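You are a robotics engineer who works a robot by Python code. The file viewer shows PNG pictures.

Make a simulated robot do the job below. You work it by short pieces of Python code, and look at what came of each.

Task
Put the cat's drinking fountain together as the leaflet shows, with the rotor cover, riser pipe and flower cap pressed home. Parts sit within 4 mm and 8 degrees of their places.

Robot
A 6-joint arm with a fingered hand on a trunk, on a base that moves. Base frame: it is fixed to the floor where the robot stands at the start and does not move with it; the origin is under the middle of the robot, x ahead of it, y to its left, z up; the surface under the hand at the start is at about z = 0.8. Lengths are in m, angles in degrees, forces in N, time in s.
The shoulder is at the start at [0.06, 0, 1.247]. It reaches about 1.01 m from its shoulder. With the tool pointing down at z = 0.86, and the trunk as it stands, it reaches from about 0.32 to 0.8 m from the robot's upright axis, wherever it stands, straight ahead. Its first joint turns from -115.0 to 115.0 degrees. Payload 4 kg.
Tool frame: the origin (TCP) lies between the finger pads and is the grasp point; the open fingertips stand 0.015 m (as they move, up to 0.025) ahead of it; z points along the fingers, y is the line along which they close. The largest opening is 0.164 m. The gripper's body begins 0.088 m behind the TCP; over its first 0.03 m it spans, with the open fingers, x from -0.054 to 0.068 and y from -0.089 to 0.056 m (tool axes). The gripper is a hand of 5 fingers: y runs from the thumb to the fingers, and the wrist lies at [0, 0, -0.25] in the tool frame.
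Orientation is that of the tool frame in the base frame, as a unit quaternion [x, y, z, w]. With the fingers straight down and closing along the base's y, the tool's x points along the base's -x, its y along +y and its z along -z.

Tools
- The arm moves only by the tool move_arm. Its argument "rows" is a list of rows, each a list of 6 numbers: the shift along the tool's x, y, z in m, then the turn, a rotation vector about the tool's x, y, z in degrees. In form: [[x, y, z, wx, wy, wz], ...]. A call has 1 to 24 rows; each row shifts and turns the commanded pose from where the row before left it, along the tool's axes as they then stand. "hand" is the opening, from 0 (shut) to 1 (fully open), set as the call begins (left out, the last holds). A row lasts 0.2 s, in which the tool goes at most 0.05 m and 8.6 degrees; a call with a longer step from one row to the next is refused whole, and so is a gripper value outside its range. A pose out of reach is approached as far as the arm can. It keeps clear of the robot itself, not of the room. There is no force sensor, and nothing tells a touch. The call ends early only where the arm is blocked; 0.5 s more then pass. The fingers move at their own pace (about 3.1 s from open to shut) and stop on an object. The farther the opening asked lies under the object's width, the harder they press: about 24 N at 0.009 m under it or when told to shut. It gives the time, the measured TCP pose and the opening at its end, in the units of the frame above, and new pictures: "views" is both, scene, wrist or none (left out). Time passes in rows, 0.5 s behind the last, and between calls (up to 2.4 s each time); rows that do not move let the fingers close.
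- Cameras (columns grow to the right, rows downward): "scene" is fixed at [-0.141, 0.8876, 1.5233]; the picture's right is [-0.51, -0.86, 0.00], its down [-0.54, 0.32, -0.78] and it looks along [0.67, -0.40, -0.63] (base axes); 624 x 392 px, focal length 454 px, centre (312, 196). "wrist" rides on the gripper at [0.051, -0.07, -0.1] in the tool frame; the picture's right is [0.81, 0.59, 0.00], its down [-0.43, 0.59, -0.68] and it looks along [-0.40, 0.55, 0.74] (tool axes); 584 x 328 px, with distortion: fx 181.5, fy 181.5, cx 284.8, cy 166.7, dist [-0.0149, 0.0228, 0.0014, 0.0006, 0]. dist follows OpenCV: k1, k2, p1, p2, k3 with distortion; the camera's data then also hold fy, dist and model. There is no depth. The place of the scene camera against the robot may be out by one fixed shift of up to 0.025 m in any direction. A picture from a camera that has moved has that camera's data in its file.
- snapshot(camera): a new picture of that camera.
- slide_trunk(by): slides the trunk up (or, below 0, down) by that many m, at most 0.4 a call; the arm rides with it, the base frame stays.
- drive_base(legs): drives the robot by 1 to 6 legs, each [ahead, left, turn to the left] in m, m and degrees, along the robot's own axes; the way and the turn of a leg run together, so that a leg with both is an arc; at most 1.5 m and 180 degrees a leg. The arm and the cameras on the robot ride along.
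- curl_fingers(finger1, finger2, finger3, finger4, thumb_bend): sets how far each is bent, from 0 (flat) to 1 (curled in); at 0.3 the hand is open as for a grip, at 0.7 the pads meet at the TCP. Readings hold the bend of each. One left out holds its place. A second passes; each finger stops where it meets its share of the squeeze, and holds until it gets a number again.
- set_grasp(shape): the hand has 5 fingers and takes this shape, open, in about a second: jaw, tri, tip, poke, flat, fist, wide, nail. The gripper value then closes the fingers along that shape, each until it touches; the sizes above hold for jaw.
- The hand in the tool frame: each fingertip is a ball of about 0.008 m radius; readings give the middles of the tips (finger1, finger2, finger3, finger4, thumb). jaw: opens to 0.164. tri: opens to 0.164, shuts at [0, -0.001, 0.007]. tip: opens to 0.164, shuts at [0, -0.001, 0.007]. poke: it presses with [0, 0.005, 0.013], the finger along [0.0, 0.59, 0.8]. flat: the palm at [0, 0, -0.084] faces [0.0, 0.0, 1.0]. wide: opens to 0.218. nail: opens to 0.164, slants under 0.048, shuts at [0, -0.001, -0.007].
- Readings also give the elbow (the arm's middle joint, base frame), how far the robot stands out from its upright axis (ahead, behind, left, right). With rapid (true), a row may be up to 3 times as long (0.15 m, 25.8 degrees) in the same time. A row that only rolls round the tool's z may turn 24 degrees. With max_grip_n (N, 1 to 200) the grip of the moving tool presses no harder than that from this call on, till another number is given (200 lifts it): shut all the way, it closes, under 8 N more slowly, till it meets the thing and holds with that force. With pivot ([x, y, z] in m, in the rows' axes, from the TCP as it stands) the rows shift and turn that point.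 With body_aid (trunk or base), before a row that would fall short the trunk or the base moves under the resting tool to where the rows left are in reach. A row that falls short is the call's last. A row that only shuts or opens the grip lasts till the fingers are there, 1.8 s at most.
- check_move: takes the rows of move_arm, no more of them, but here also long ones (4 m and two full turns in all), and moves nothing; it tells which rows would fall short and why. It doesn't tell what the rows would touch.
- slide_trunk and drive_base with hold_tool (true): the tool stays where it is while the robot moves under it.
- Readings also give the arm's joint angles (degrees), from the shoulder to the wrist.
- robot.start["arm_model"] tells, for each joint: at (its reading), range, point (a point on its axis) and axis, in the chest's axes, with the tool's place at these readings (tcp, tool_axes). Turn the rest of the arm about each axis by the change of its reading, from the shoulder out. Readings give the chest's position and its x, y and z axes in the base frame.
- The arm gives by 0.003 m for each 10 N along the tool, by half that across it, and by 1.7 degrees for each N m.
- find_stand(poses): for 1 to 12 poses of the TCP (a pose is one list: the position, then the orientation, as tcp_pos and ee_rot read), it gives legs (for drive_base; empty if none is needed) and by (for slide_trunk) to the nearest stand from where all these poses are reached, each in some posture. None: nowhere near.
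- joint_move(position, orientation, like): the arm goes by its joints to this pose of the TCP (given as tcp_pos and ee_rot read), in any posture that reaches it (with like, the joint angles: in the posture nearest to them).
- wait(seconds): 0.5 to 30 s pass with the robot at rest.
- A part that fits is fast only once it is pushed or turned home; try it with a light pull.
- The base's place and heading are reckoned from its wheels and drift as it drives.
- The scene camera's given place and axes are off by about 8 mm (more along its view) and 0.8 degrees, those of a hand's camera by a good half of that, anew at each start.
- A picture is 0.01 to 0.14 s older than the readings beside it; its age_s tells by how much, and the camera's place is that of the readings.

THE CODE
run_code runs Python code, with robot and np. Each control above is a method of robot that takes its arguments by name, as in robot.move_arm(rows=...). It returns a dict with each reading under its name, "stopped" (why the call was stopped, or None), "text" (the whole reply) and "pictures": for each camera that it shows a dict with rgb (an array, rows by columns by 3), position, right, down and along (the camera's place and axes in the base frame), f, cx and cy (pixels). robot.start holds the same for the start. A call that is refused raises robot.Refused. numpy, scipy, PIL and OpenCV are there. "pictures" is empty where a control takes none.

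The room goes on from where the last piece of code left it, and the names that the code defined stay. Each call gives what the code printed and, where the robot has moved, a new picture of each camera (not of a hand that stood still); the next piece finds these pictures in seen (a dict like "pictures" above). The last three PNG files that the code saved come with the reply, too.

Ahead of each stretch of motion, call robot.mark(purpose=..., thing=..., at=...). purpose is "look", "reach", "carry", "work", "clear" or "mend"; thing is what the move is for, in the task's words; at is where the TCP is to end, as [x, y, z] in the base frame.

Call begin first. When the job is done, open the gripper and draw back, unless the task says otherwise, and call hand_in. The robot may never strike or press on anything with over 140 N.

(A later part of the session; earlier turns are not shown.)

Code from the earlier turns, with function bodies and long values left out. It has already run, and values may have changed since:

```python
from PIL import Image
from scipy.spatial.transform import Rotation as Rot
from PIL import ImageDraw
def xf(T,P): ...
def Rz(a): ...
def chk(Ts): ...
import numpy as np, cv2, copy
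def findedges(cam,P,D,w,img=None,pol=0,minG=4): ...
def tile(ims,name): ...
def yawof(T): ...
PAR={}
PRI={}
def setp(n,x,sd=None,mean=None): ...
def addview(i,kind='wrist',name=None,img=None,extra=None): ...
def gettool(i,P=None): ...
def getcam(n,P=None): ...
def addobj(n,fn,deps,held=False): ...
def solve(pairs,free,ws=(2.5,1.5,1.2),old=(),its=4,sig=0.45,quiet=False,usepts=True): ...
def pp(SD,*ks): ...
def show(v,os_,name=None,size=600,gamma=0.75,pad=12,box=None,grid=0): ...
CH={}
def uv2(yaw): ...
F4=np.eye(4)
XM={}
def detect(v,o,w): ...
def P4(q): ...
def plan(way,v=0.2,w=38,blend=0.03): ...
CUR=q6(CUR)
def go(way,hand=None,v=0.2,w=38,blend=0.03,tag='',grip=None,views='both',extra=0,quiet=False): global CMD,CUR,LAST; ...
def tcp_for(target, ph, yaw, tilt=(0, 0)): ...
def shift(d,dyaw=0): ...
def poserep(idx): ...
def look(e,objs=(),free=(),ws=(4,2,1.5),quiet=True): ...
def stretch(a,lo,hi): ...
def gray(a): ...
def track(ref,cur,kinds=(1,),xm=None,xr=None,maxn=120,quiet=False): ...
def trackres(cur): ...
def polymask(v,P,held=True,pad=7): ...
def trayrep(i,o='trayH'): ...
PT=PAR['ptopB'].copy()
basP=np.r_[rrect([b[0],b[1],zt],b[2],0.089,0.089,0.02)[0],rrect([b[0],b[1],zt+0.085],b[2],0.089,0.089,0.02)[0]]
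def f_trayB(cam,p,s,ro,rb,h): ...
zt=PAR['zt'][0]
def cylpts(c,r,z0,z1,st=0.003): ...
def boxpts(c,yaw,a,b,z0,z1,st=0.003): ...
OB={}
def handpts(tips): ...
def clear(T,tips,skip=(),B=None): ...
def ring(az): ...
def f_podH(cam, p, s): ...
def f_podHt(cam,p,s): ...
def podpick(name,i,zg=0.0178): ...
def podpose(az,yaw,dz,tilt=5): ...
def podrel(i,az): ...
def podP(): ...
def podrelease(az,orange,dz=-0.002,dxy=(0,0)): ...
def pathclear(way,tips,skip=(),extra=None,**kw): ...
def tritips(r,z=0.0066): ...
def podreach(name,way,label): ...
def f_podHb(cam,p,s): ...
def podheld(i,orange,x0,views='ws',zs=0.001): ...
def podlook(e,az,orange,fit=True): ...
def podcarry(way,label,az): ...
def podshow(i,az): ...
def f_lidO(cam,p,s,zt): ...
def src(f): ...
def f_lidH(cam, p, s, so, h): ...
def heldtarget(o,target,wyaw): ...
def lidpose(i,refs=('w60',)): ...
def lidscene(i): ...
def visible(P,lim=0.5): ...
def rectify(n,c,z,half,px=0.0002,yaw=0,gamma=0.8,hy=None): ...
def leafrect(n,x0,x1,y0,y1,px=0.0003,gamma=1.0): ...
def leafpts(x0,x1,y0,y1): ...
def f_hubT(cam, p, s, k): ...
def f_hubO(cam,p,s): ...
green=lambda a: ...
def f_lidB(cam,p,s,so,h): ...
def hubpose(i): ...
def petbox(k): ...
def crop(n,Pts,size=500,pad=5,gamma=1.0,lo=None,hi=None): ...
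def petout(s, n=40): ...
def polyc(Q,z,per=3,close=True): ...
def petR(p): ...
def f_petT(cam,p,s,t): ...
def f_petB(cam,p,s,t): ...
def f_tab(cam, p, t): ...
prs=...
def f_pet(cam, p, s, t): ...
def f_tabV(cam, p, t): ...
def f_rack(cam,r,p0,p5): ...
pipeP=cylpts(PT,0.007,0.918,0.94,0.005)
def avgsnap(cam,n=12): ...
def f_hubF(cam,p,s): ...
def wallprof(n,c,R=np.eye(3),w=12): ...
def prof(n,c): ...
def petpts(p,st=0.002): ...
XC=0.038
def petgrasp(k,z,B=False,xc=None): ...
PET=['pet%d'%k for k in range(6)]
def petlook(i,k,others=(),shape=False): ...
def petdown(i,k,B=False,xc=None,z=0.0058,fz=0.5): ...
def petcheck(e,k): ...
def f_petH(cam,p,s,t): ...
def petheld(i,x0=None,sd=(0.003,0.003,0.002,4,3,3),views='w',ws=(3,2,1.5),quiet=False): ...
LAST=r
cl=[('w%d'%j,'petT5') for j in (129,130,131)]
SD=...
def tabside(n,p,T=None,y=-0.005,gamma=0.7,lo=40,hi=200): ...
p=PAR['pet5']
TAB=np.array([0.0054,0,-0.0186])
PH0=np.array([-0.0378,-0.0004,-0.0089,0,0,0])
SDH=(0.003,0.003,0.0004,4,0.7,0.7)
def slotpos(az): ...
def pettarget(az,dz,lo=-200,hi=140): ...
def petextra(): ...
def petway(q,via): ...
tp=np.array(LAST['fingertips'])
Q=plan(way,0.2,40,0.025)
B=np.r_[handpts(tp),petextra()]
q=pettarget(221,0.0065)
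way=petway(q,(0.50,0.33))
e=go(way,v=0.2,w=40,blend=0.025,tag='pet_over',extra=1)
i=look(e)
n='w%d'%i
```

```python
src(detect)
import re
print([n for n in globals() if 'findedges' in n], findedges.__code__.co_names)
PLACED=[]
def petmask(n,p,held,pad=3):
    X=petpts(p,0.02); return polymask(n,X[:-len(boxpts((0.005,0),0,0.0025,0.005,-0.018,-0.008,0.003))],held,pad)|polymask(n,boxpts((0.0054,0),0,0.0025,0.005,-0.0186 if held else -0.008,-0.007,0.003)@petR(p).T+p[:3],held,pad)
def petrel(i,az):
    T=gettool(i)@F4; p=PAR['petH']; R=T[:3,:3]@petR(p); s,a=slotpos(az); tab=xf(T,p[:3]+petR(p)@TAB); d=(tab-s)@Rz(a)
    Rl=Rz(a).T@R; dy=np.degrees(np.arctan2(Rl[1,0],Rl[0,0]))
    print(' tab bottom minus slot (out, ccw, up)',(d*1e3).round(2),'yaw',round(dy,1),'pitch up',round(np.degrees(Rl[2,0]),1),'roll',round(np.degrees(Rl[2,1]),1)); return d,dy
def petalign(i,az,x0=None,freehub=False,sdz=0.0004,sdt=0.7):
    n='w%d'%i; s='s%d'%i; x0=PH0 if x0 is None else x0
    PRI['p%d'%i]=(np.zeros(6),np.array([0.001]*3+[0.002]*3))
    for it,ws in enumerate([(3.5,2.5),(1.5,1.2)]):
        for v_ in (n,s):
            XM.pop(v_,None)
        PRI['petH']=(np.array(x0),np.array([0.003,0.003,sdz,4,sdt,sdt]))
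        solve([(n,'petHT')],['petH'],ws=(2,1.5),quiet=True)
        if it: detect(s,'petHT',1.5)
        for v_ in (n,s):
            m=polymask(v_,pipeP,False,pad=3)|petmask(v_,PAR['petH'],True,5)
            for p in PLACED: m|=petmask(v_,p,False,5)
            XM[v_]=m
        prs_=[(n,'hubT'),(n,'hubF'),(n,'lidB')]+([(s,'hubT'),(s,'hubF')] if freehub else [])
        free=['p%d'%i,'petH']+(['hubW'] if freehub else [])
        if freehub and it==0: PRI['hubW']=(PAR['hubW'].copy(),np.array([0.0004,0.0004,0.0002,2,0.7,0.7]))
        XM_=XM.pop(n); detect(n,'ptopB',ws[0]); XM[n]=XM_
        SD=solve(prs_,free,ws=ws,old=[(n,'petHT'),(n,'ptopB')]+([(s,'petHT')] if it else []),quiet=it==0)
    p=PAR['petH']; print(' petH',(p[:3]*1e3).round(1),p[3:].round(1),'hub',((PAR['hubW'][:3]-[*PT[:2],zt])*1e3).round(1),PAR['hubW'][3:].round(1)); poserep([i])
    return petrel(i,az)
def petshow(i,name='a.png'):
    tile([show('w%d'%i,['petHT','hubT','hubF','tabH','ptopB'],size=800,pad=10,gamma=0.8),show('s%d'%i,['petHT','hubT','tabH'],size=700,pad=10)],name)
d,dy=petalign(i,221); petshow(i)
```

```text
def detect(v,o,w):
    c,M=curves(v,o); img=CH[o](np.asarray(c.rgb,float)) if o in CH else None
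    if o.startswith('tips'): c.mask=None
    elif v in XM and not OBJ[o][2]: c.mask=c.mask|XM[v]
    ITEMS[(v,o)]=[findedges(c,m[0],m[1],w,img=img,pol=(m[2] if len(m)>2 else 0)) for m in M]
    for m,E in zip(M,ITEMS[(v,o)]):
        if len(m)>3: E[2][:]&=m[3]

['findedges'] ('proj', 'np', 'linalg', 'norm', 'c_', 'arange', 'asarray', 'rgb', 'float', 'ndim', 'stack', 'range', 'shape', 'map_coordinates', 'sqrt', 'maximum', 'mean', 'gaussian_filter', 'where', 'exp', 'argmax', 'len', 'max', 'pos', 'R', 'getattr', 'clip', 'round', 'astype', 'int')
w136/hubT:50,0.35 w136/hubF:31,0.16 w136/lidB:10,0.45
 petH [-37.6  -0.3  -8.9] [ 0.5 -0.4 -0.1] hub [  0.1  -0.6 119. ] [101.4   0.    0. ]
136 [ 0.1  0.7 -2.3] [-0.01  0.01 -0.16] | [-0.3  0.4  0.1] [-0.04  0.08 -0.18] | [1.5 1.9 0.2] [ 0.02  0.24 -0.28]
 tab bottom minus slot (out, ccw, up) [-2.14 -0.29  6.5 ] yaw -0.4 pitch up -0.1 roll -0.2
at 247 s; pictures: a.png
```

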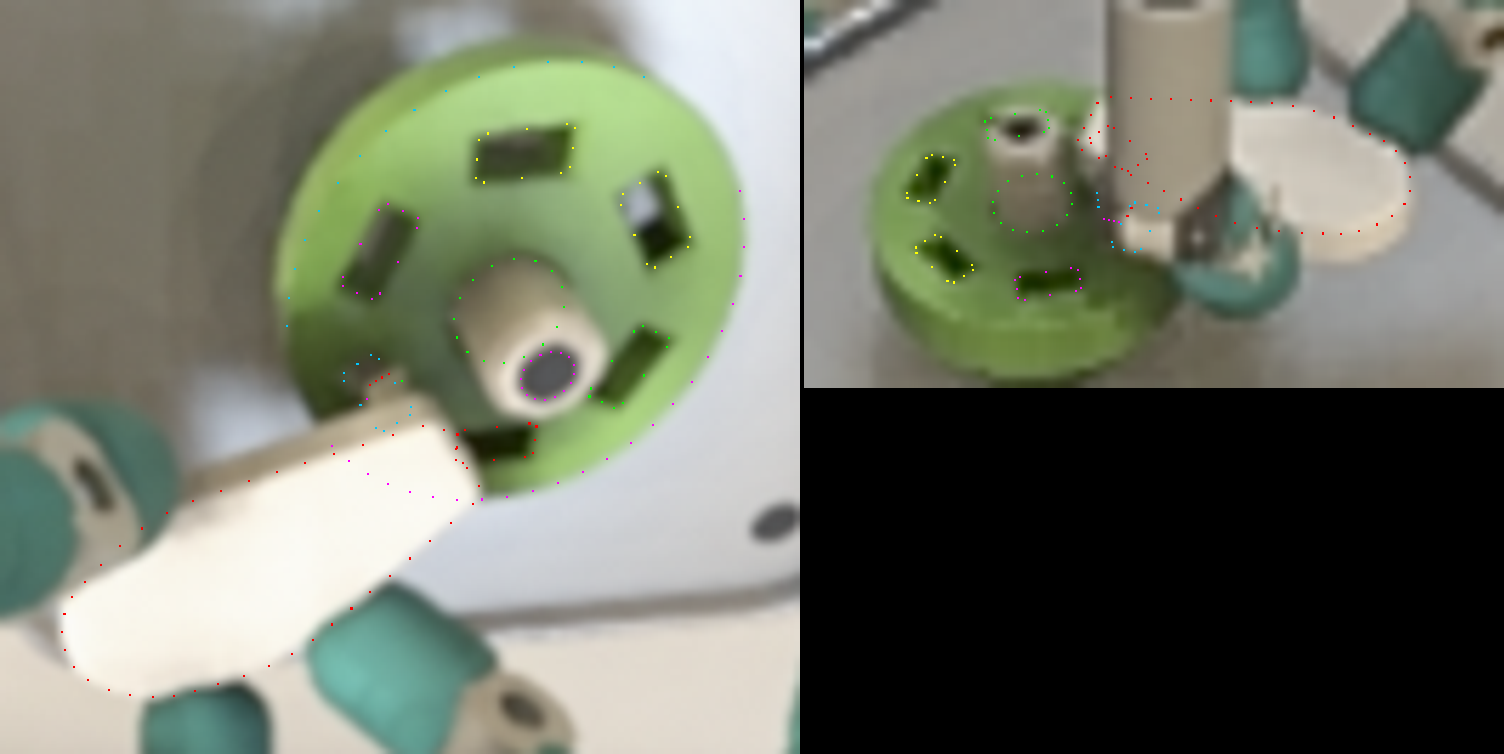

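```python
def petmove(az,d,dy,zto,gain=1.0,v=0.02,tag='pet_pre'):
    s,a=slotpos(az); c=-(Rz(a)@[d[0],d[1],0])*gain; dz=zto-d[2]
    # turn about the tab, not the TCP
    arm=Rz(CUR[3])@(PAR['petH'][:3]+petR(PAR['petH'])@TAB); dyaw=-dy if abs(dy)>0.8 else 0; c=c+arm-Rz(dyaw)@arm
    e=go([shift(c+[0,0,max(dz*0.5,-max(d[2]-0.0015,0))],dyaw),shift(c+[0,0,dz],dyaw)],v=v,blend=0.001,tag=tag,extra=1); return e
e=petmove(221,d,dy,0.002,0.75)
i=look(e); d,dy=petalign(i,221); petshow(i)
```

```text
#137 pet_pre t=247.8 tcp [0.3236 0.6569 0.9506] d_cmd(mm) [1.  0.8 1. ] w 0.0856 | cam-derived d(mm) [1.1 1.4 0.9] rot [ 0.07  0.28 -0.14] bend [0.18, 0.63, 0.63, 0.18, 0.64]
w137/hubT:46,0.37 w137/hubF:32,0.18 w137/lidB:13,0.53
 petH [-37.4  -0.4  -9. ] [ 0.5 -0.4  0.1] hub [  0.1  -0.6 119. ] [101.4   0.    0. ]
137 [ 0.1 -0.  -1. ] [-0.02  0.09 -0.07] | [ 0.2  0.5 -1.2] [-0.04  0.32 -0.11] | [ 1.2  1.3 -0.1] [ 0.05  0.37 -0.21]
 tab bottom minus slot (out, ccw, up) [0.1  0.04 1.63] yaw -0.3 pitch up -0.2 roll -0.3
at 248 s; pictures: scene, wrist, a.png
```

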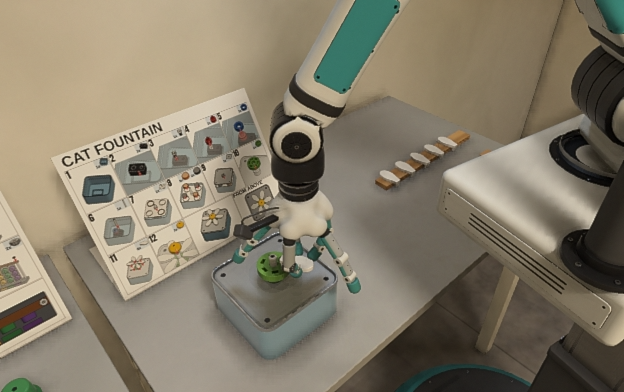

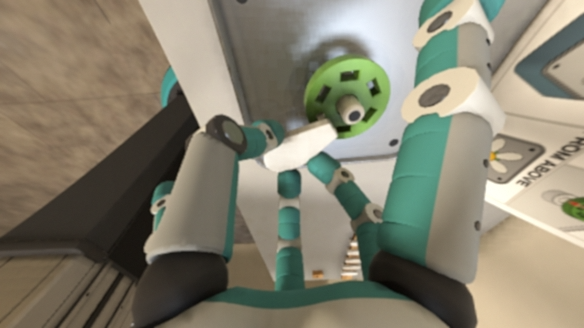

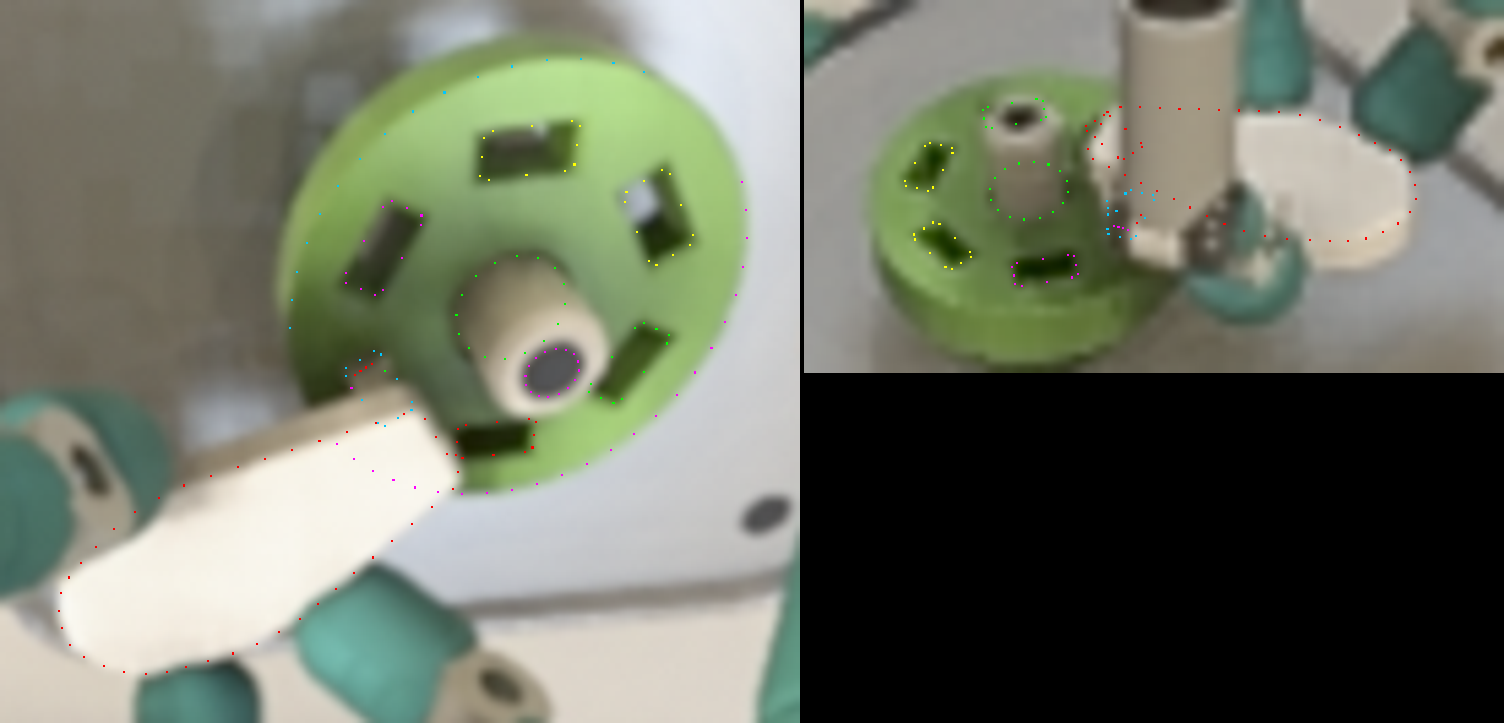

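```python
e=go([shift([0,0,-0.0045])],v=0.012,tag='pet_in1',extra=1); e['contact']=True
i=look(e); d,dy=petalign(i,221,freehub=True,sdz=0.001,sdt=2); petshow(i); print(np.array(e['r']['fingertips'])[[1,2,4]])
```

```text
#138 pet_in1 t=248.6 tcp [0.3231 0.6563 0.9444] d_cmd(mm) [ 0.5  0.2 -0.7] w 0.0856 | cam-derived d(mm) [0.6 1.  0.3] rot [ 0.    0.23 -0.19] bend [0.18, 0.63, 0.63, 0.18, 0.64]
w138/hubT:46,0.33 w138/hubF:31,0.12 w138/lidB:6,0.33 s138/hubT:36,0.14 s138/hubF:28,0.07
 petH [-37.5  -0.5  -8.7] [ 0.6 -0.9  0.6] hub [  0.4  -0.8 119.2] [102.4  -0.4  -0.3]
138 [ 0.3 -0.3 -1. ] [-0.04  0.02 -0.03] | [ 0.4  0.5 -0. ] [-0.19  0.05 -0.01] | [ 1.   0.7 -0.7] [-0.04  0.25 -0.22]
 tab bottom minus slot (out, ccw, up) [ 0.59 -0.56 -3.32] yaw -1.3 pitch up -0.8 roll -0.7
[[ 0.0128  0.0189  0.0073]
 [-0.0133  0.0179  0.0061]
 [ 0.     -0.0212  0.0066]]
at 249 s; pictures: scene, wrist, a.png
```

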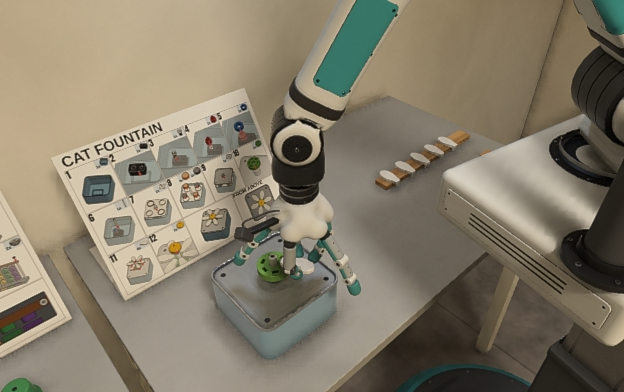

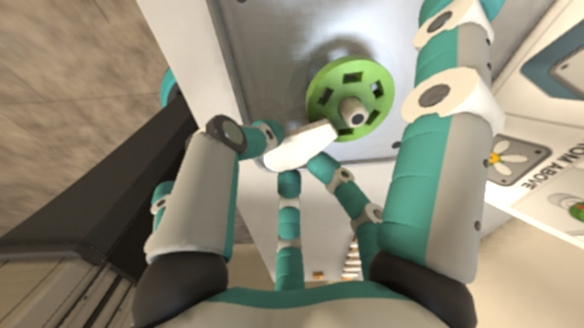

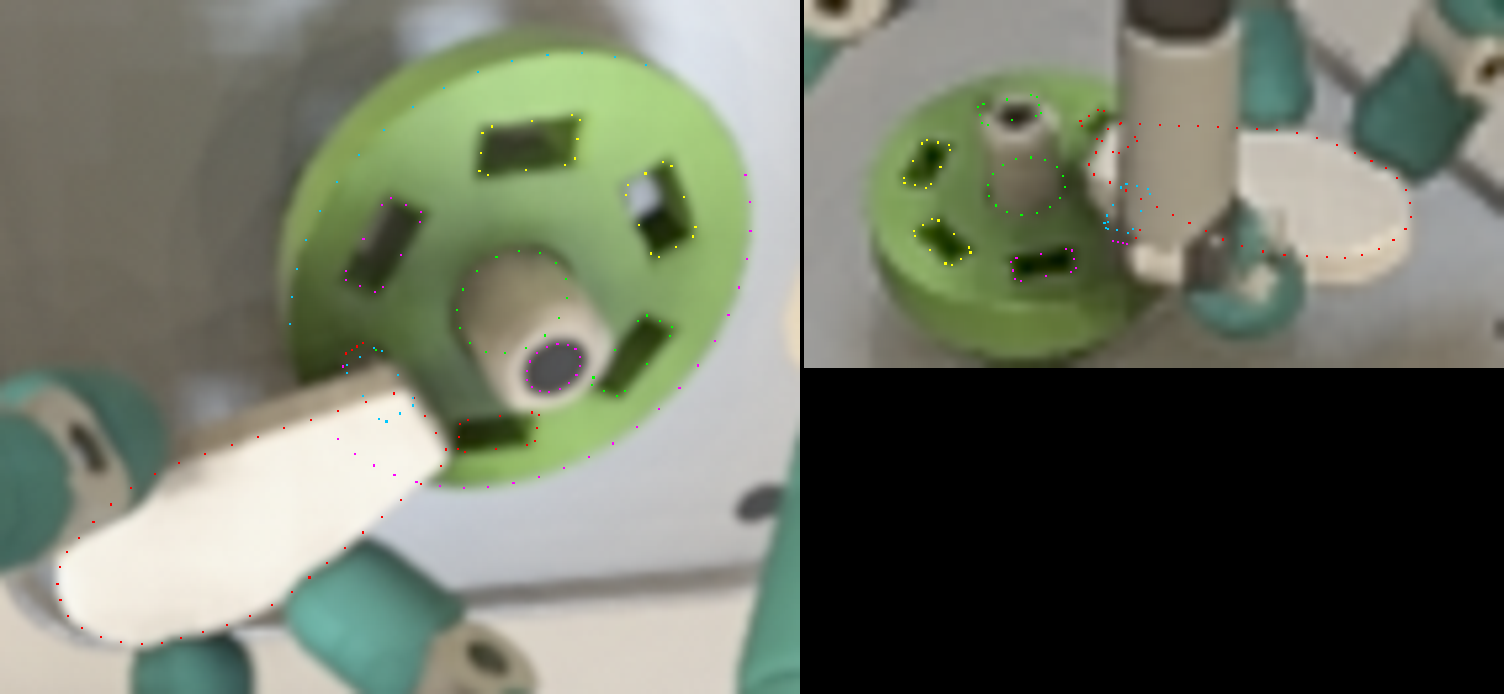

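```python
s,a=slotpos(221); c=Rz(a)@[-0.0003,0.0002,-0.0079]
e=go([shift(c)],v=0.018,tag='pet_in2',extra=1); e['contact']=True
i=look(e); d,dy=petalign(i,221,freehub=True,sdz=0.001,sdt=2); petshow(i); print(np.array(e['r']['fingertips'])[[1,2,4]])
```

```text
#139 pet_in2 t=249.7 tcp [0.3243 0.6556 0.9366] d_cmd(mm) [ 1.4 -0.5 -0.6] w 0.0856 | cam-derived d(mm) [1.4 1.6 1.1] rot [ 0.11  0.16 -0.27] bend [0.18, 0.63, 0.63, 0.18, 0.64]
w139/hubT:50,0.34 w139/hubF:26,0.12 w139/lidB:11,0.19 s139/hubT:39,0.18 s139/hubF:24,0.13
 petH [-37.    0.7  -8.7] [-0.3 -0.2  1.2] hub [  1.1  -0.6 119.4] [102.6   0.3  -1.3]
139 [-0.3 -0.4 -1.3] [-0.03  0.09 -0.04] | [-0.3  1.8  0.4] [-0.15  0.26 -0.11] | [ 1.1  1.2 -0.2] [ 0.08  0.25 -0.31]
 tab bottom minus slot (out, ccw, up) [  0.73   0.33 -10.65] yaw -2.4 pitch up -1.4 roll -0.1
[[ 0.0128  0.0189  0.0073]
 [-0.0138  0.0184  0.007 ]
 [ 0.     -0.0212  0.0066]]
at 250 s; pictures: scene, wrist, a.png
```

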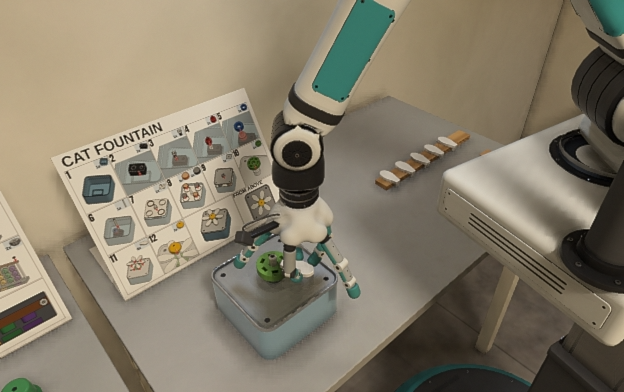

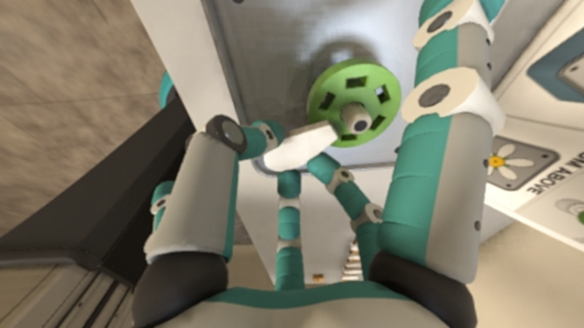

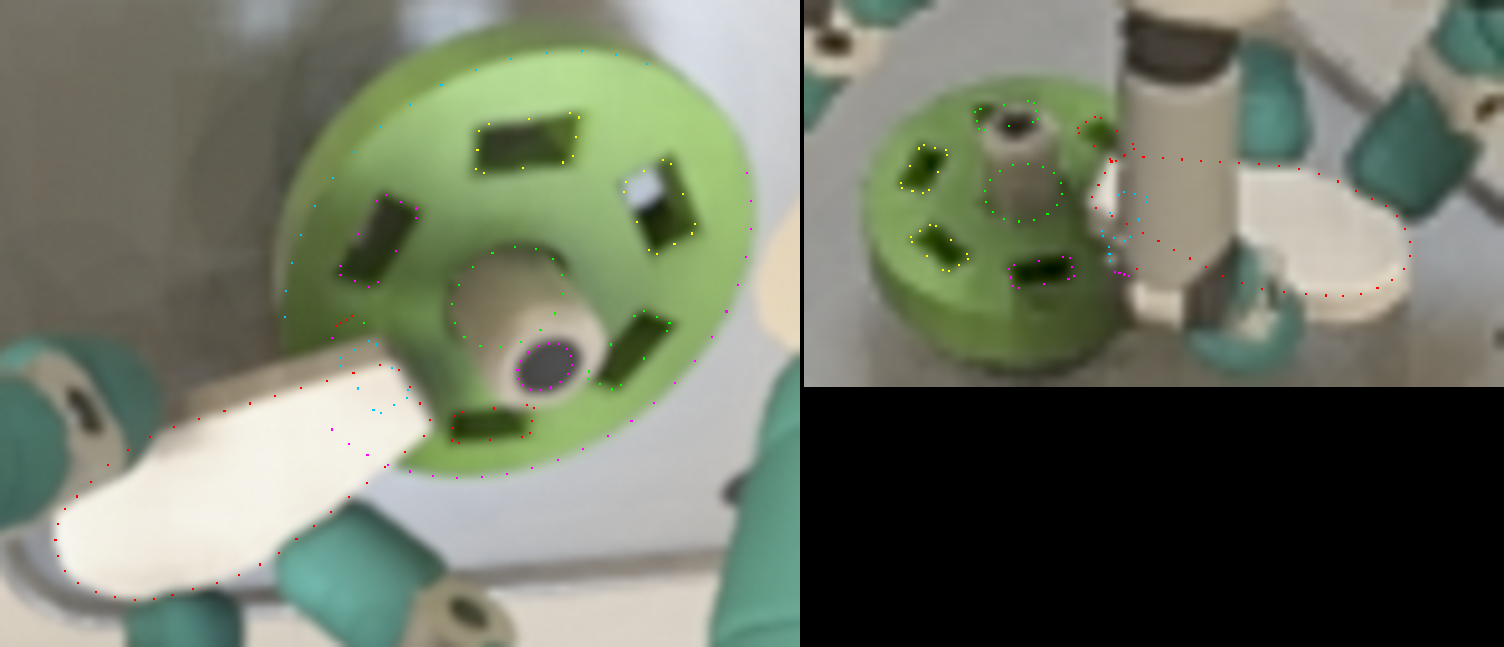

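```python
addobj('petWT',f_petT,['petW','petS','petT']); CH['petWT']=CH['petT0']
def petnominal(az):
    s,a=slotpos(az); return np.r_[s+Rz(a)@[-TAB[0],0,0.0076],a,0,0]
def petrelease(az,dz=-0.0004,hand=0.229,top=0.972,lift=None):
    robot.mark(purpose='clear',thing='petal',at=[CUR[0],CUR[1],top])
    e=go([shift([0,0,dz])],hand=hand,grip=14,v=0.02,tag='pet_open',extra=1,views='none'); e['contact']=True; print(np.array(e['r']['fingertips']))
    q=CUR.copy(); q[2]=top; q[4:]=0
    return go([q] if lift is None else lift,v=0.1,tag='pet_left')
def petseat(e,az,views='ws'):
    i=look(e); n='w%d'%i; s='s%d'%i; p0=petnominal(az); setp('petW',p0,[0.002,0.002,0.001,4,3,3]); PRI['p%d'%i]=(np.zeros(6),np.array([0.001]*3+[0.002]*3))
    PRI['hubW']=(PAR['hubW'].copy(),np.array([0.0004,0.0004,0.0002,2,0.7,0.7]))
    for it,ws in enumerate([(3.5,2.5),(1.5,1.2)]):
        for v_ in (n,s): XM.pop(v_,None)
        detect(n,'ptopB',ws[0])
        for v_ in (n,s): XM[v_]=polymask(v_,pipeP,False,pad=3)
        solve([(k+str(i),'petWT') for k in views],['petW'],ws=ws,quiet=True)
        for v_ in (n,s):
            for p in PLACED+[PAR['petW']]: XM[v_]=XM[v_]|petmask(v_,p,False,5)
        SD=solve([(n,'hubT'),(n,'hubF'),(n,'lidB'),(s,'hubT'),(s,'hubF')],['p%d'%i,'hubW','petW'],ws=ws,old=[(k+str(i),'petWT') for k in views]+[(n,'ptopB')],quiet=it==0)
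    p=PAR['petW']; R=petR(p); p0=petnominal(az); Rl=Rz(p0[3]).T@R
    print(' hub',((PAR['hubW'][:3]-[*PT[:2],zt])*1e3).round(1),PAR['hubW'][3:].round(1))
    print(' petal root off (out,ccw,up)',((p[:3]-p0[:3])@Rz(p0[3])*1e3).round(1),'middle',((p[:3]+R@[0.03,0,0]-p0[:3])@Rz(p0[3])*1e3-[30,0,0]).round(1),'yaw to basin',round((p[3]-PAR['basin'][2]+30)%60-30,1),'pitch up',round(np.degrees(Rl[2,0]),1),'roll',round(np.degrees(Rl[2,1]),1))
    tile([show(k+str(i),['petWT','hubT','hubF'],size=750,pad=12,gamma=0.8) for k in 'ws'],'a.png'); return i
e=petrelease(221); print(np.array(e['r']['fingertips']))
i=petseat(e,221)
```

```text
#140 pet_open t=251.4 tcp [0.3244 0.6557 0.9364] d_cmd(mm) [ 1.5 -0.4 -0.4] w 0.0363 bend [0.0, 0.61, 0.61, 0.09, 0.61]
[[ 0.1119 -0.0358 -0.0107]
 [ 0.0158  0.0219  0.007 ]
 [-0.0151  0.0222  0.0064]
 [-0.1082 -0.035  -0.0074]
 [ 0.0004 -0.0269  0.0069]]
#141 pet_left t=252.4 tcp [0.3241 0.6568 0.9705] d_cmd(mm) [ 1.2  0.7 -1.5] w 0.0363 | cam-derived d(mm) [0.6 0.7 0.3] rot [ 0.33  0.14 -0.23] bend [0.0, 0.61, 0.61, 0.0, 0.61]
[[ 0.1118 -0.0363 -0.0113]
 [ 0.0158  0.0219  0.007 ]
 [-0.0151  0.0222  0.0064]
 [-0.1128 -0.0358 -0.0109]
 [ 0.0004 -0.0269  0.0069]]
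w141/hubT:58,0.27 w141/hubF:34,0.08 w141/lidB:32,0.37 s141/hubT:36,0.13 s141/hubF:26,0.12
 hub [  1.2  -0.2 119.4] [102.6   0.1  -1. ]
 petal root off (out,ccw,up) [1.5 0.5 0.2] middle [ 1.5 -0.3 -1.3] yaw to basin -0.1 pitch up -2.8 roll 0.7
at 252 s; pictures: scene, wrist, a.png
```

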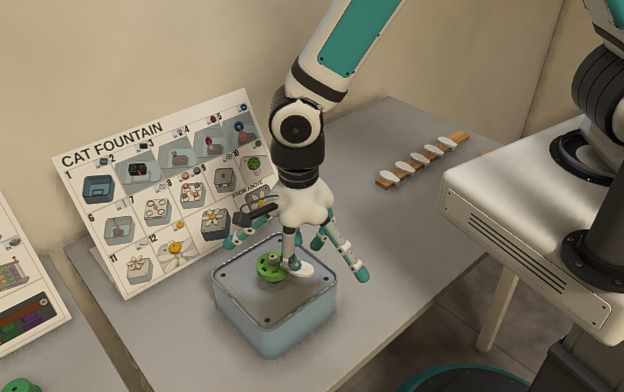

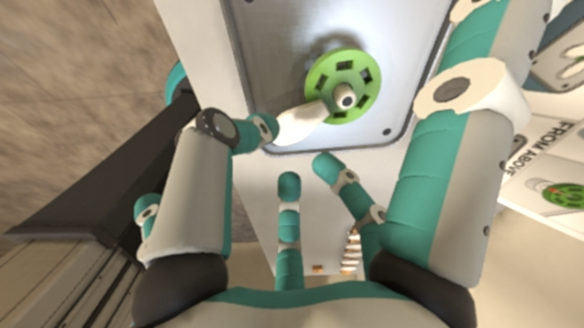

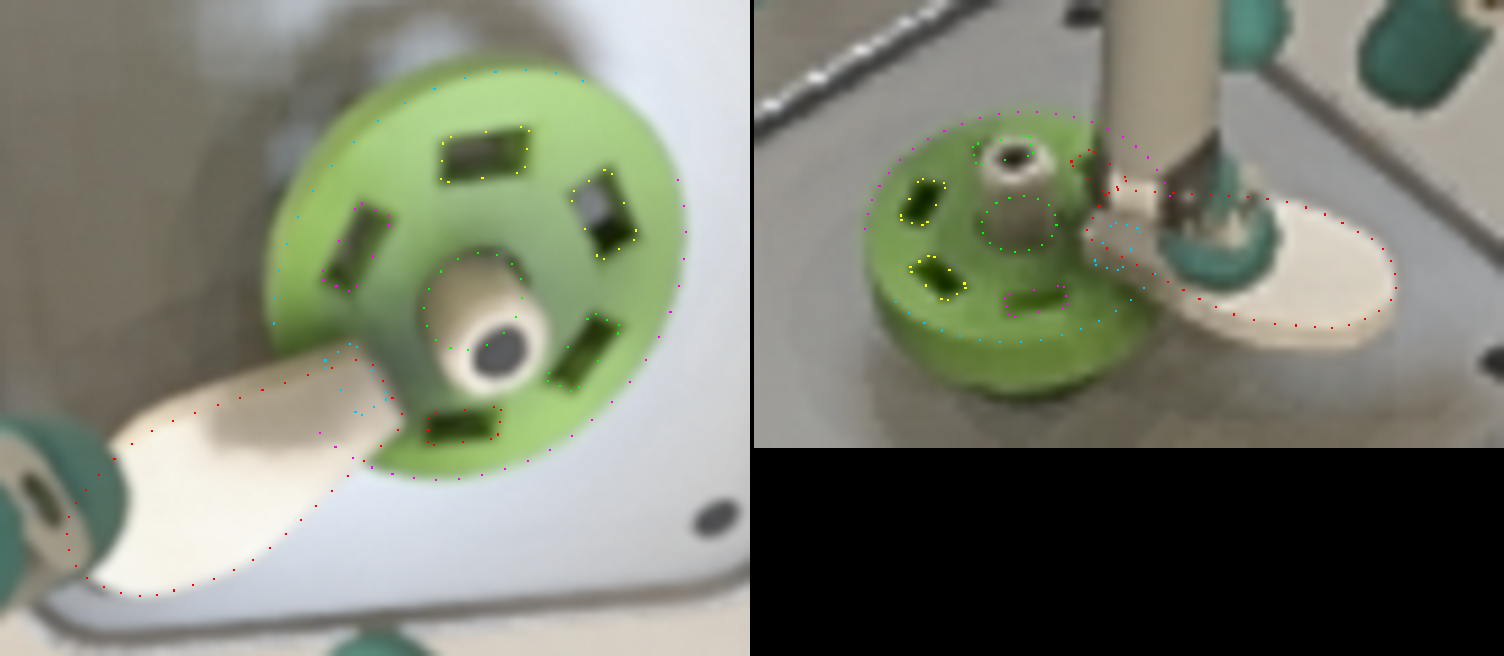

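```python
PLACED.append(PAR['petW'].copy()); OB['fl0']=petpts(PLACED[0])
def petreach(k,B=False,via=None,xc=None):
    a=petgrasp(k,zt+0.052,B,xc); c=CUR.copy(); y=lambda f:c[3]+(a[3]-c[3])*f
    m=(c[:2]+a[:2])/2 if via is None else via
    dirn=(np.array(m)-c[:2]); dirn/=np.linalg.norm(dirn)
    way=[[*(c[:2]+dirn*0.12),0.975,y(0.25),0,0],[*m,0.95,y(0.55),0,0],[a[0],a[1],0.895,y(0.97),0,0],a]
    cl=pathclear(way,tritips(0.0268),blend=0.04); print('path',cl); assert cl[0]>8
    Q=plan(way,0.23,40,0.04); t=chk([P4(x) for x in Q[:24]]); assert t.startswith('every'),t
    robot.mark(purpose='reach',thing='petal',at=[float(a[0]),float(a[1]),zt+0.0287])
    e=go(way,v=0.23,w=40,blend=0.04,tag='pet%d_above'%k,extra=1); i=look(e); return i
i=petreach(0,True); n='w%d'%i
petlook(i,0,(1,2))
tile([show(n,['petT0','petB0','petT1'],size=800,pad=20,gamma=0.7),show('s%d'%i,['petT0','petT1'],size=600,pad=15)],'a.png')
```

```text
path (np.float64(18.9), 'pet0', 2, [0.575, 0.264, 0.853, -168.796])
#142 pet0_above t=255.5 tcp [0.5769 0.2628 0.8517] d_cmd(mm) [ 1.6 -1.5 -1.6] w 0.0363 | cam-derived d(mm) [ 0.8 -1.6  1.1] rot [-0.24  0.07 -0.03] bend [0.0, 0.61, 0.61, 0.0, 0.61]
w142/petT0:29,0.12 w142/petB0:8,0.07 w142/petT1:11,0.13 w142/petT2:23,0.08
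  pet0 [ 0.5372  0.2592  0.8203 10.6162  0.      0.    ] sd(e-3) [  0.6   0.6   0.  447.1   0.    0. ]
  p142 [ 0.0002  0.0001  0.0004  0.0007 -0.     -0.0002] sd(e-3) [0.5 0.5 0.4 1.9 2.  2. ]
 tool in petal frame [39.2 -3.3 32.4] yaw -179.43
at 256 s; pictures: scene, wrist, a.png
```

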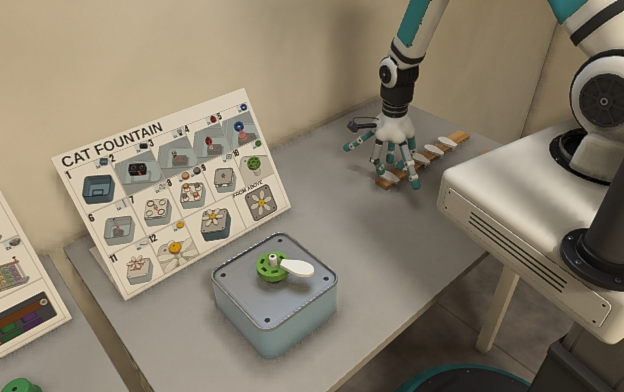

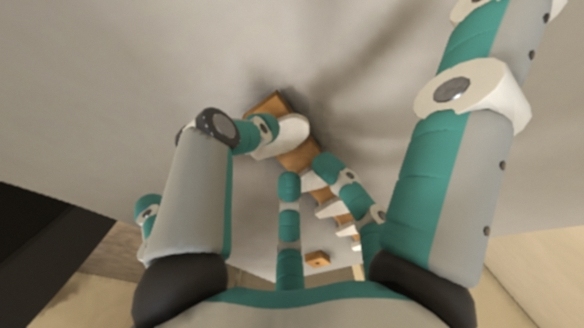

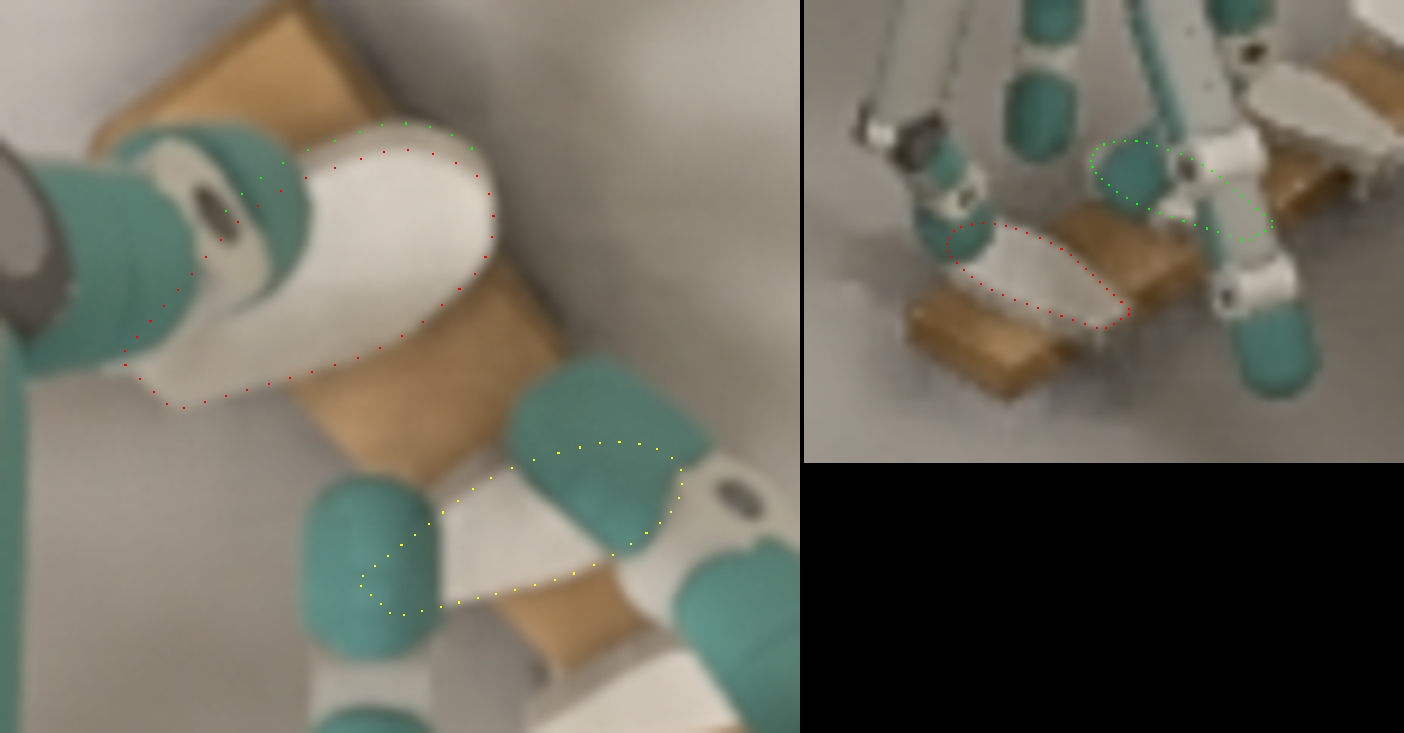

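```python
for k in range(6): PAR[PET[k]][2]=PAR['petZ'][0]; PRI[PET[k]][0][2]=PAR['petZ'][0]
def petdown(i,k,B=False,xc=None,z=0.0080):
    p=PAR[PET[k]]; T=gettool(i); tg=p[:3]+Rz(p[3])@[xc or XC,-0.0008 if B else 0.0008,z]; d=tg-T[:3,3]; er=T[:3,3]-CUR[:3]; d+=er*[0.3,0.3,0.7]; print('d',(d*1e3).round(1))
    dy=(p[3]-(180 if B else 0)-yawof(T)+180)%360-180; dy=dy if abs(dy)>1 else 0
    e=go([shift(d*[1,1,0.35],dy),shift(d,dy)],v=0.06,blend=0.003,tag='pet_down',extra=1); e['contact']=True
    return petcheck(e,k)
i=petdown(i,0,True); n='w%d'%i
tile([show(n,['petT0','petB0'],size=800,pad=30,gamma=0.7),show('s%d'%i,['petT0'],size=600,pad=15)],'a.png')
```

```text
d [ -1.3   1.9 -23.9]
#143 pet_down t=256.6 tcp [0.5755 0.2644 0.8294] d_cmd(mm) [ 1.6 -1.8 -0. ] w 0.0367 | cam-derived d(mm) [ 0.8 -1.1  2.2] rot [-0.31  0.12  0.09] bend [0.0, 0.61, 0.61, 0.0, 0.61]
w143/petT0:29,0.17 w143/petB0:13,0.22
 tool in petal frame [38.3  0.3  8.8]
[[54.4, -21.5, 1.9], [22.2, -21.6, 2.0], [38.4, 27.2, 1.8]]
at 257 s; pictures: scene, wrist, a.png
```

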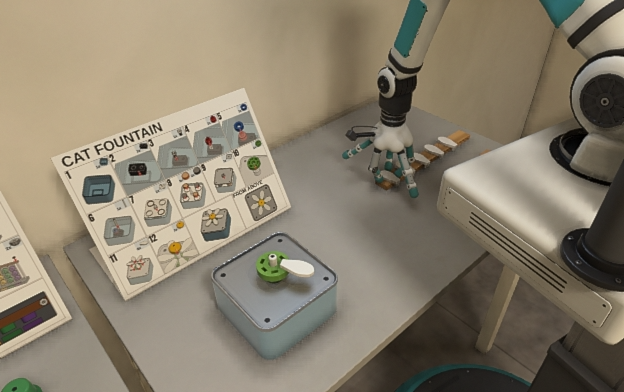

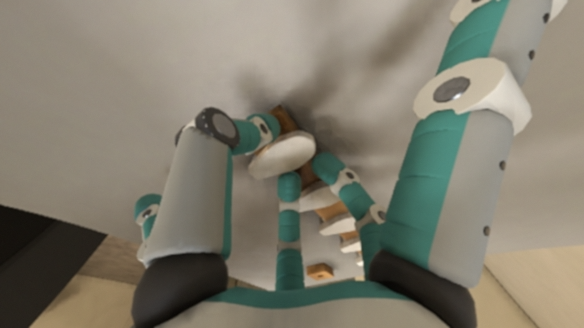

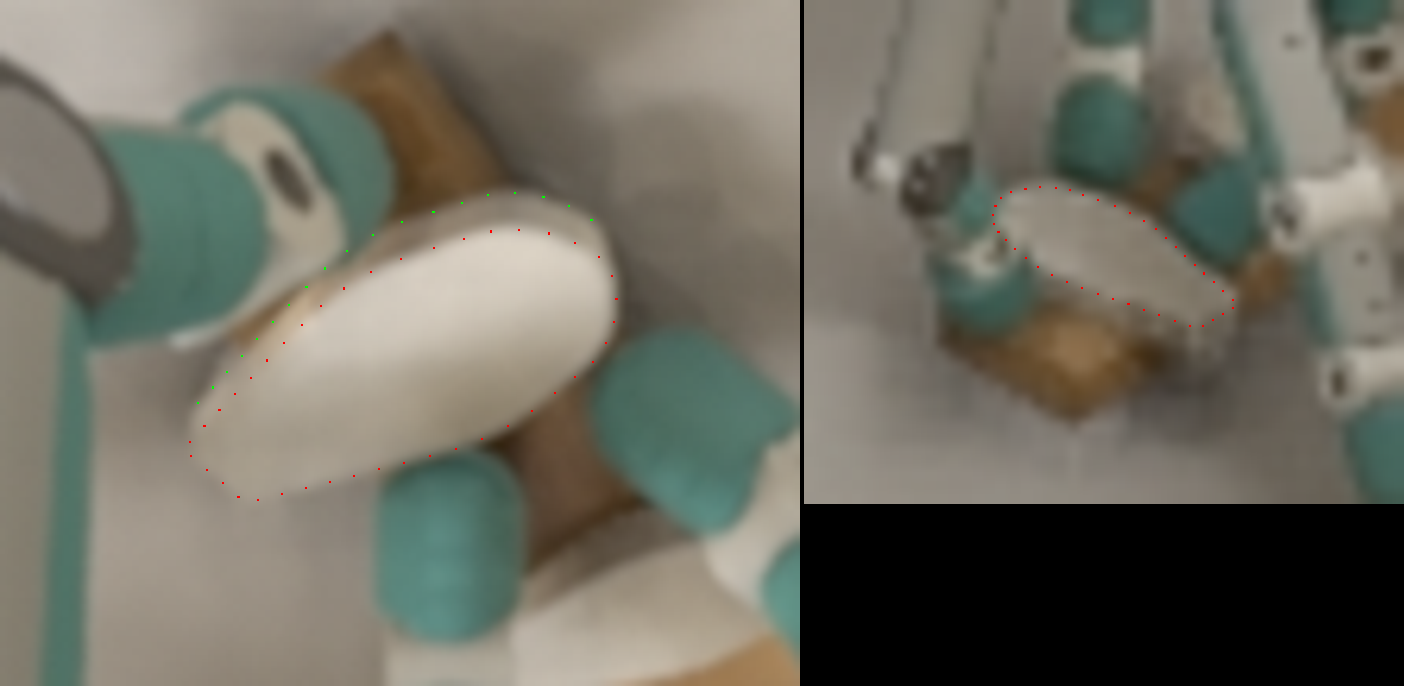

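```python
def petgrip(i,k):
    global PH0
    p=PAR[PET[k]]; T=np.linalg.inv(gettool(i)@F4); R=T[:3,:3]@petR(p); x=xf(T,p[:3]); yw=np.degrees(np.arctan2(R[1,0],R[0,0]))
    PH0=np.r_[x,yw,np.degrees(-R[1,2]),np.degrees(R[0,2])]; print('PH0',(PH0[:3]*1e3).round(1),PH0[3:].round(1))
    e=go([],hand=0,grip=6,tag='pet_grip',extra=2); e['contact']=True; print(np.array(e['r']['fingertips'])[[1,2,4]].tolist())
    j=look(e); petheld(j,PH0,SDH); assert 0.024<e['r']['width']<0.033
    OB.pop(PET[k]); return j
def petcarry(az,dz=0.006,via=(0.50,0.40),lo=-200,hi=140):
    q=pettarget(az,dz,lo,hi); c=CUR.copy(); y=lambda f:c[3]+(q[3]-c[3])*f; dirn=np.array(via)-q[:2]; dirn/=np.linalg.norm(dirn)
    way=[[c[0],c[1],0.875,c[3],0,0],[*via,0.935,y(0.5),0,0],[*(q[:2]+dirn*0.11),0.982,y(0.88),q[4],q[5]],[q[0],q[1],0.978,*q[3:]],q]
    tp=np.array(LAST['fingertips']); tp[0]=[0.093,-0.030,0.004]; tp[3]=[-0.093,-0.030,0.004]
    Q=plan(way,0.2,40,0.025); B=np.r_[handpts(tp),petextra()]; cl=[clear(P4(x),None,(),B) for x in Q]; print([(float(x[0]),x[1],x[2]) for x in cl if x[0]<16]); assert min(x[0] for x in cl[1:])>2
    t=chk([P4(x) for x in Q[:24]]); assert t.startswith('every'),t
    robot.mark(purpose='carry',thing='petal',at=[float(q[0]),float(q[1]),0.937])
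    e=go(way,v=0.2,w=40,blend=0.025,tag='pet_over',extra=1); return look(e)
j=petgrip(i,0)
i=petcarry(161,via=(0.49,0.45))
d,dy=petalign(i,161,freehub=True); petshow(i)
```

```text
PH0 [38.3 -0.2 -8.9] [179.4  -0.3   0.2]
#144 pet_grip t=257.7 tcp [0.5762 0.2652 0.8291] d_cmd(mm) [ 2.3 -1.  -0.3] w 0.0284 | cam-derived d(mm) [1.6 0.8 1. ] rot [ 0.02 -0.    0.07] bend [0.1, 0.64, 0.63, 0.1, 0.63]
[[0.012, 0.0176, 0.006], [-0.0129, 0.0176, 0.0063], [-0.0003, -0.0222, 0.0058]]
w144/petHT:18,0.17
 petH [38.8 -1.4 -8.7] [180.    0.2   0.2] grip point [ 0.8 -1.3 -8.6] sd [0.2 0.5 0.4] [0.8 0.6 0.7]
[(9.4, 'rack', 7), (12.5, 'pipe', 7), (9.0, 'pipe', 7), (6.4, 'pipe', 7)]
#145 pet_over t=263.0 tcp [0.3155 0.7084 0.9514] d_cmd(mm) [ 2.1 -1.1 -2.1] w 0.0280 | cam-derived d(mm) [ 2.5  1.3 -1.2] rot [ 0.11 -0.02 -0.24] bend [0.27, 0.64, 0.63, 0.27, 0.63]
w145/hubT:0,0.00 w145/hubF:5,0.09 w145/lidB:51,0.24 s145/hubT:0,0.00 s145/hubF:0,0.00
 petH [38.1 -0.1 -8.9] [180.8  -0.1  -0.8] hub [  1.2  -0.3 119.4] [102.6   0.   -1. ]
145 [-0.5 -2.2  0.1] [-0.06  0.02 -0.09] | [-0.2  0.2  1. ] [-0.06 -0.06 -0.06] | [ 1.9 -0.9 -1.1] [ 0.05 -0.01 -0.32]
 tab bottom minus slot (out, ccw, up) [-1.66 -0.67  4.68] yaw 0.6 pitch up -1.0 roll 0.2
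at 263 s; pictures: scene, wrist, a.png
```

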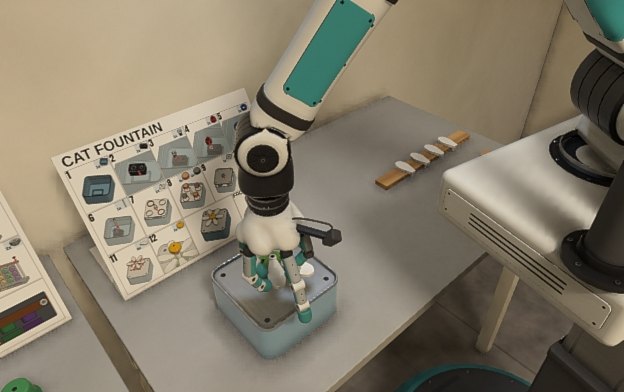

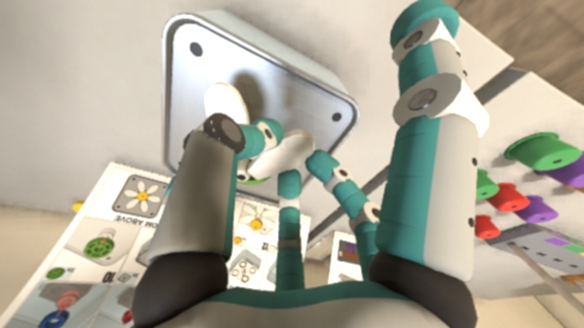

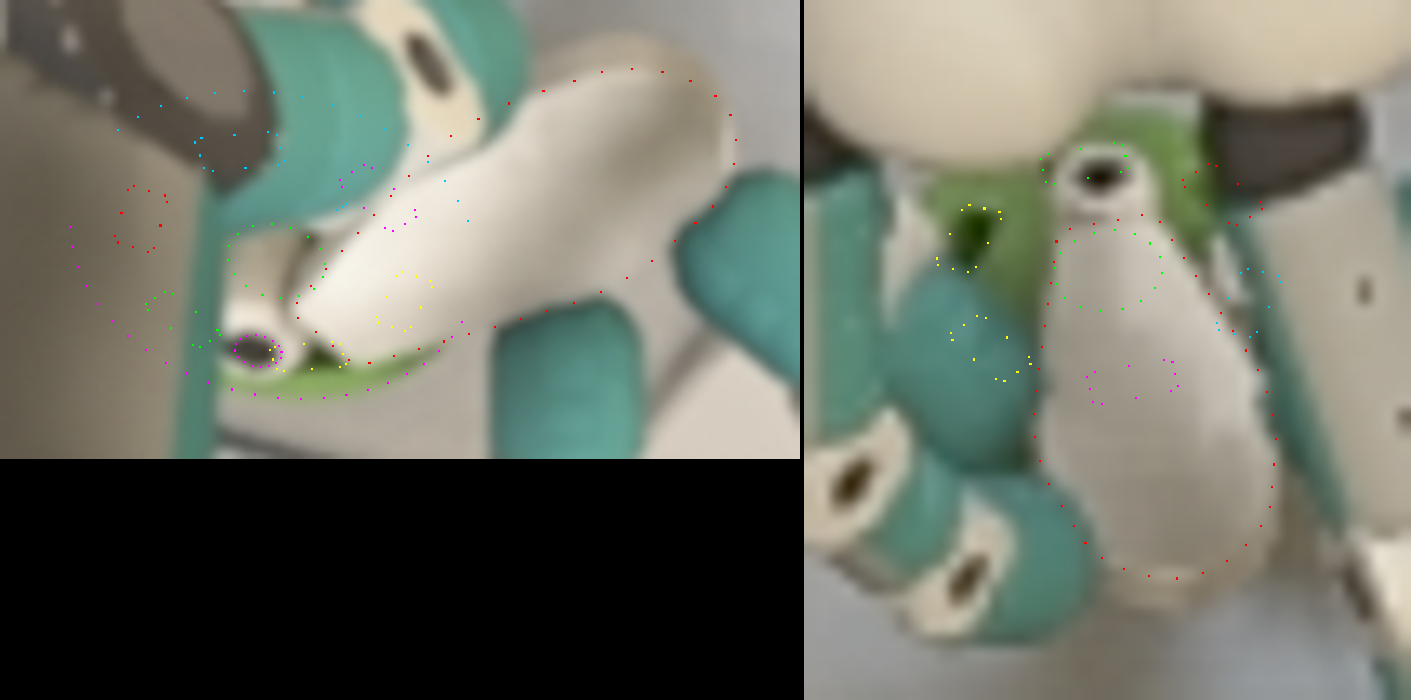

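```python
def sceneavg(idx,name):
    A=np.mean([np.asarray(getcam('s%d'%k).rgb,float) for k in idx],0); addview(idx[0],'scene',name,A); return name
def hubscene(nm,placed):
    setp('ptX',PT,[0.002,0.002,1e-8]); XM.pop(nm,None); solve([(nm,'ptX')],['ptX'],ws=(1.5,1.2),quiet=True)
    m=polymask(nm,pipeP,False,pad=3)
    for p in placed: m|=petmask(nm,p,False,3)
    XM[nm]=m; setp('hubX',[*PT[:2],0.9206,102,0,0],[0.002,0.002,1e-8,3,0.7,0.7])
    SD=solve([(nm,'hubXT'),(nm,'hubXF')],['hubX'],ws=(1.5,1.2),quiet=True)
    print(nm,'pipe',((PAR['ptX']-PT)*1e3).round(2),'hub',((PAR['hubX'][:3]-[*PT[:2],zt])*1e3).round(2),PAR['hubX'][3:].round(2),(SD['hubX'][:2]*1e3).round(2),SD['hubX'][3:].round(2))
hubscene(sceneavg([129,130,131,133,134],'sA'),[]); hubscene(sceneavg([142,143,144],'sB'),PLACED)
n='w%d'%i
xm=polymask(n,basP+[0,0,0.003],False)|petmask(n,PAR['petH'],True,5)|polymask(n,cylpts(PT,0.075,0.9,0.94,0.02),False)
for it in range(2):
    for r_ in ('w60','w127'): track(r_,n,(1,),xm,polymask(r_,basP,False),quiet=it==0)
    d,dy=petalign(i,161)
trackres(n)
tile([show(n,['lidB','ptopB','petHT'],size=800,pad=10,gamma=0.8),show('sB',['hubXT','hubXF','ptX'],size=600,pad=10)],'a.png')
```

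```text
sA pipe [-0.17 -0.15  0.  ] hub [  0.    -0.84 119.31] [101.56  -0.31  -0.41] [0.16 0.16] [0.69 0.48 0.41]
sB pipe [-0.12 -0.16  0.  ] hub [  1.13  -0.21 119.31] [101.96  -0.41  -0.32] [0.18 0.16] [0.69 0.5  0.42]
w145/hubT:0,0.00 w145/hubF:5,0.08 w145/lidB:49,0.30
 petH [38.1 -0.1 -8.9] [180.7  -0.1  -0.9] hub [  1.2  -0.3 119.4] [102.6   0.   -1. ]
145 [-0.2 -2.5  0.1] [0.1  0.22 0.27] | [ 0.2 -0.1  1. ] [0.1  0.14 0.29] | [ 2.3 -1.3 -1.1] [0.21 0.2  0.03]
 tab bottom minus slot (out, ccw, up) [-2.06 -0.71  4.53] yaw 0.8 pitch up -0.9 roll 0.2
 track w60 w145 [0 6 0 0] flow [-0.4   0.08]
 track w127 w145 [ 0 14  0  0] flow [-0.19 -0.03]
w145/hubT:0,0.00 w145/hubF:5,0.08 w145/lidB:48,0.32
 petH [38.1 -0.1 -8.9] [180.7  -0.1  -0.9] hub [  1.2  -0.3 119.4] [102.6   0.   -1. ]
145 [-0.2 -2.5  0.1] [0.12 0.21 0.28] | [ 0.2 -0.1  1. ] [0.11 0.13 0.31] | [ 2.3 -1.3 -1.1] [0.23 0.19 0.04]
 tab bottom minus slot (out, ccw, up) [-2.04 -0.72  4.52] yaw 0.8 pitch up -0.9 roll 0.1
 res w60 [0.34 0.1 ]
 res w127 [0.17 0.03]
at 263 s; pictures: a.png
```

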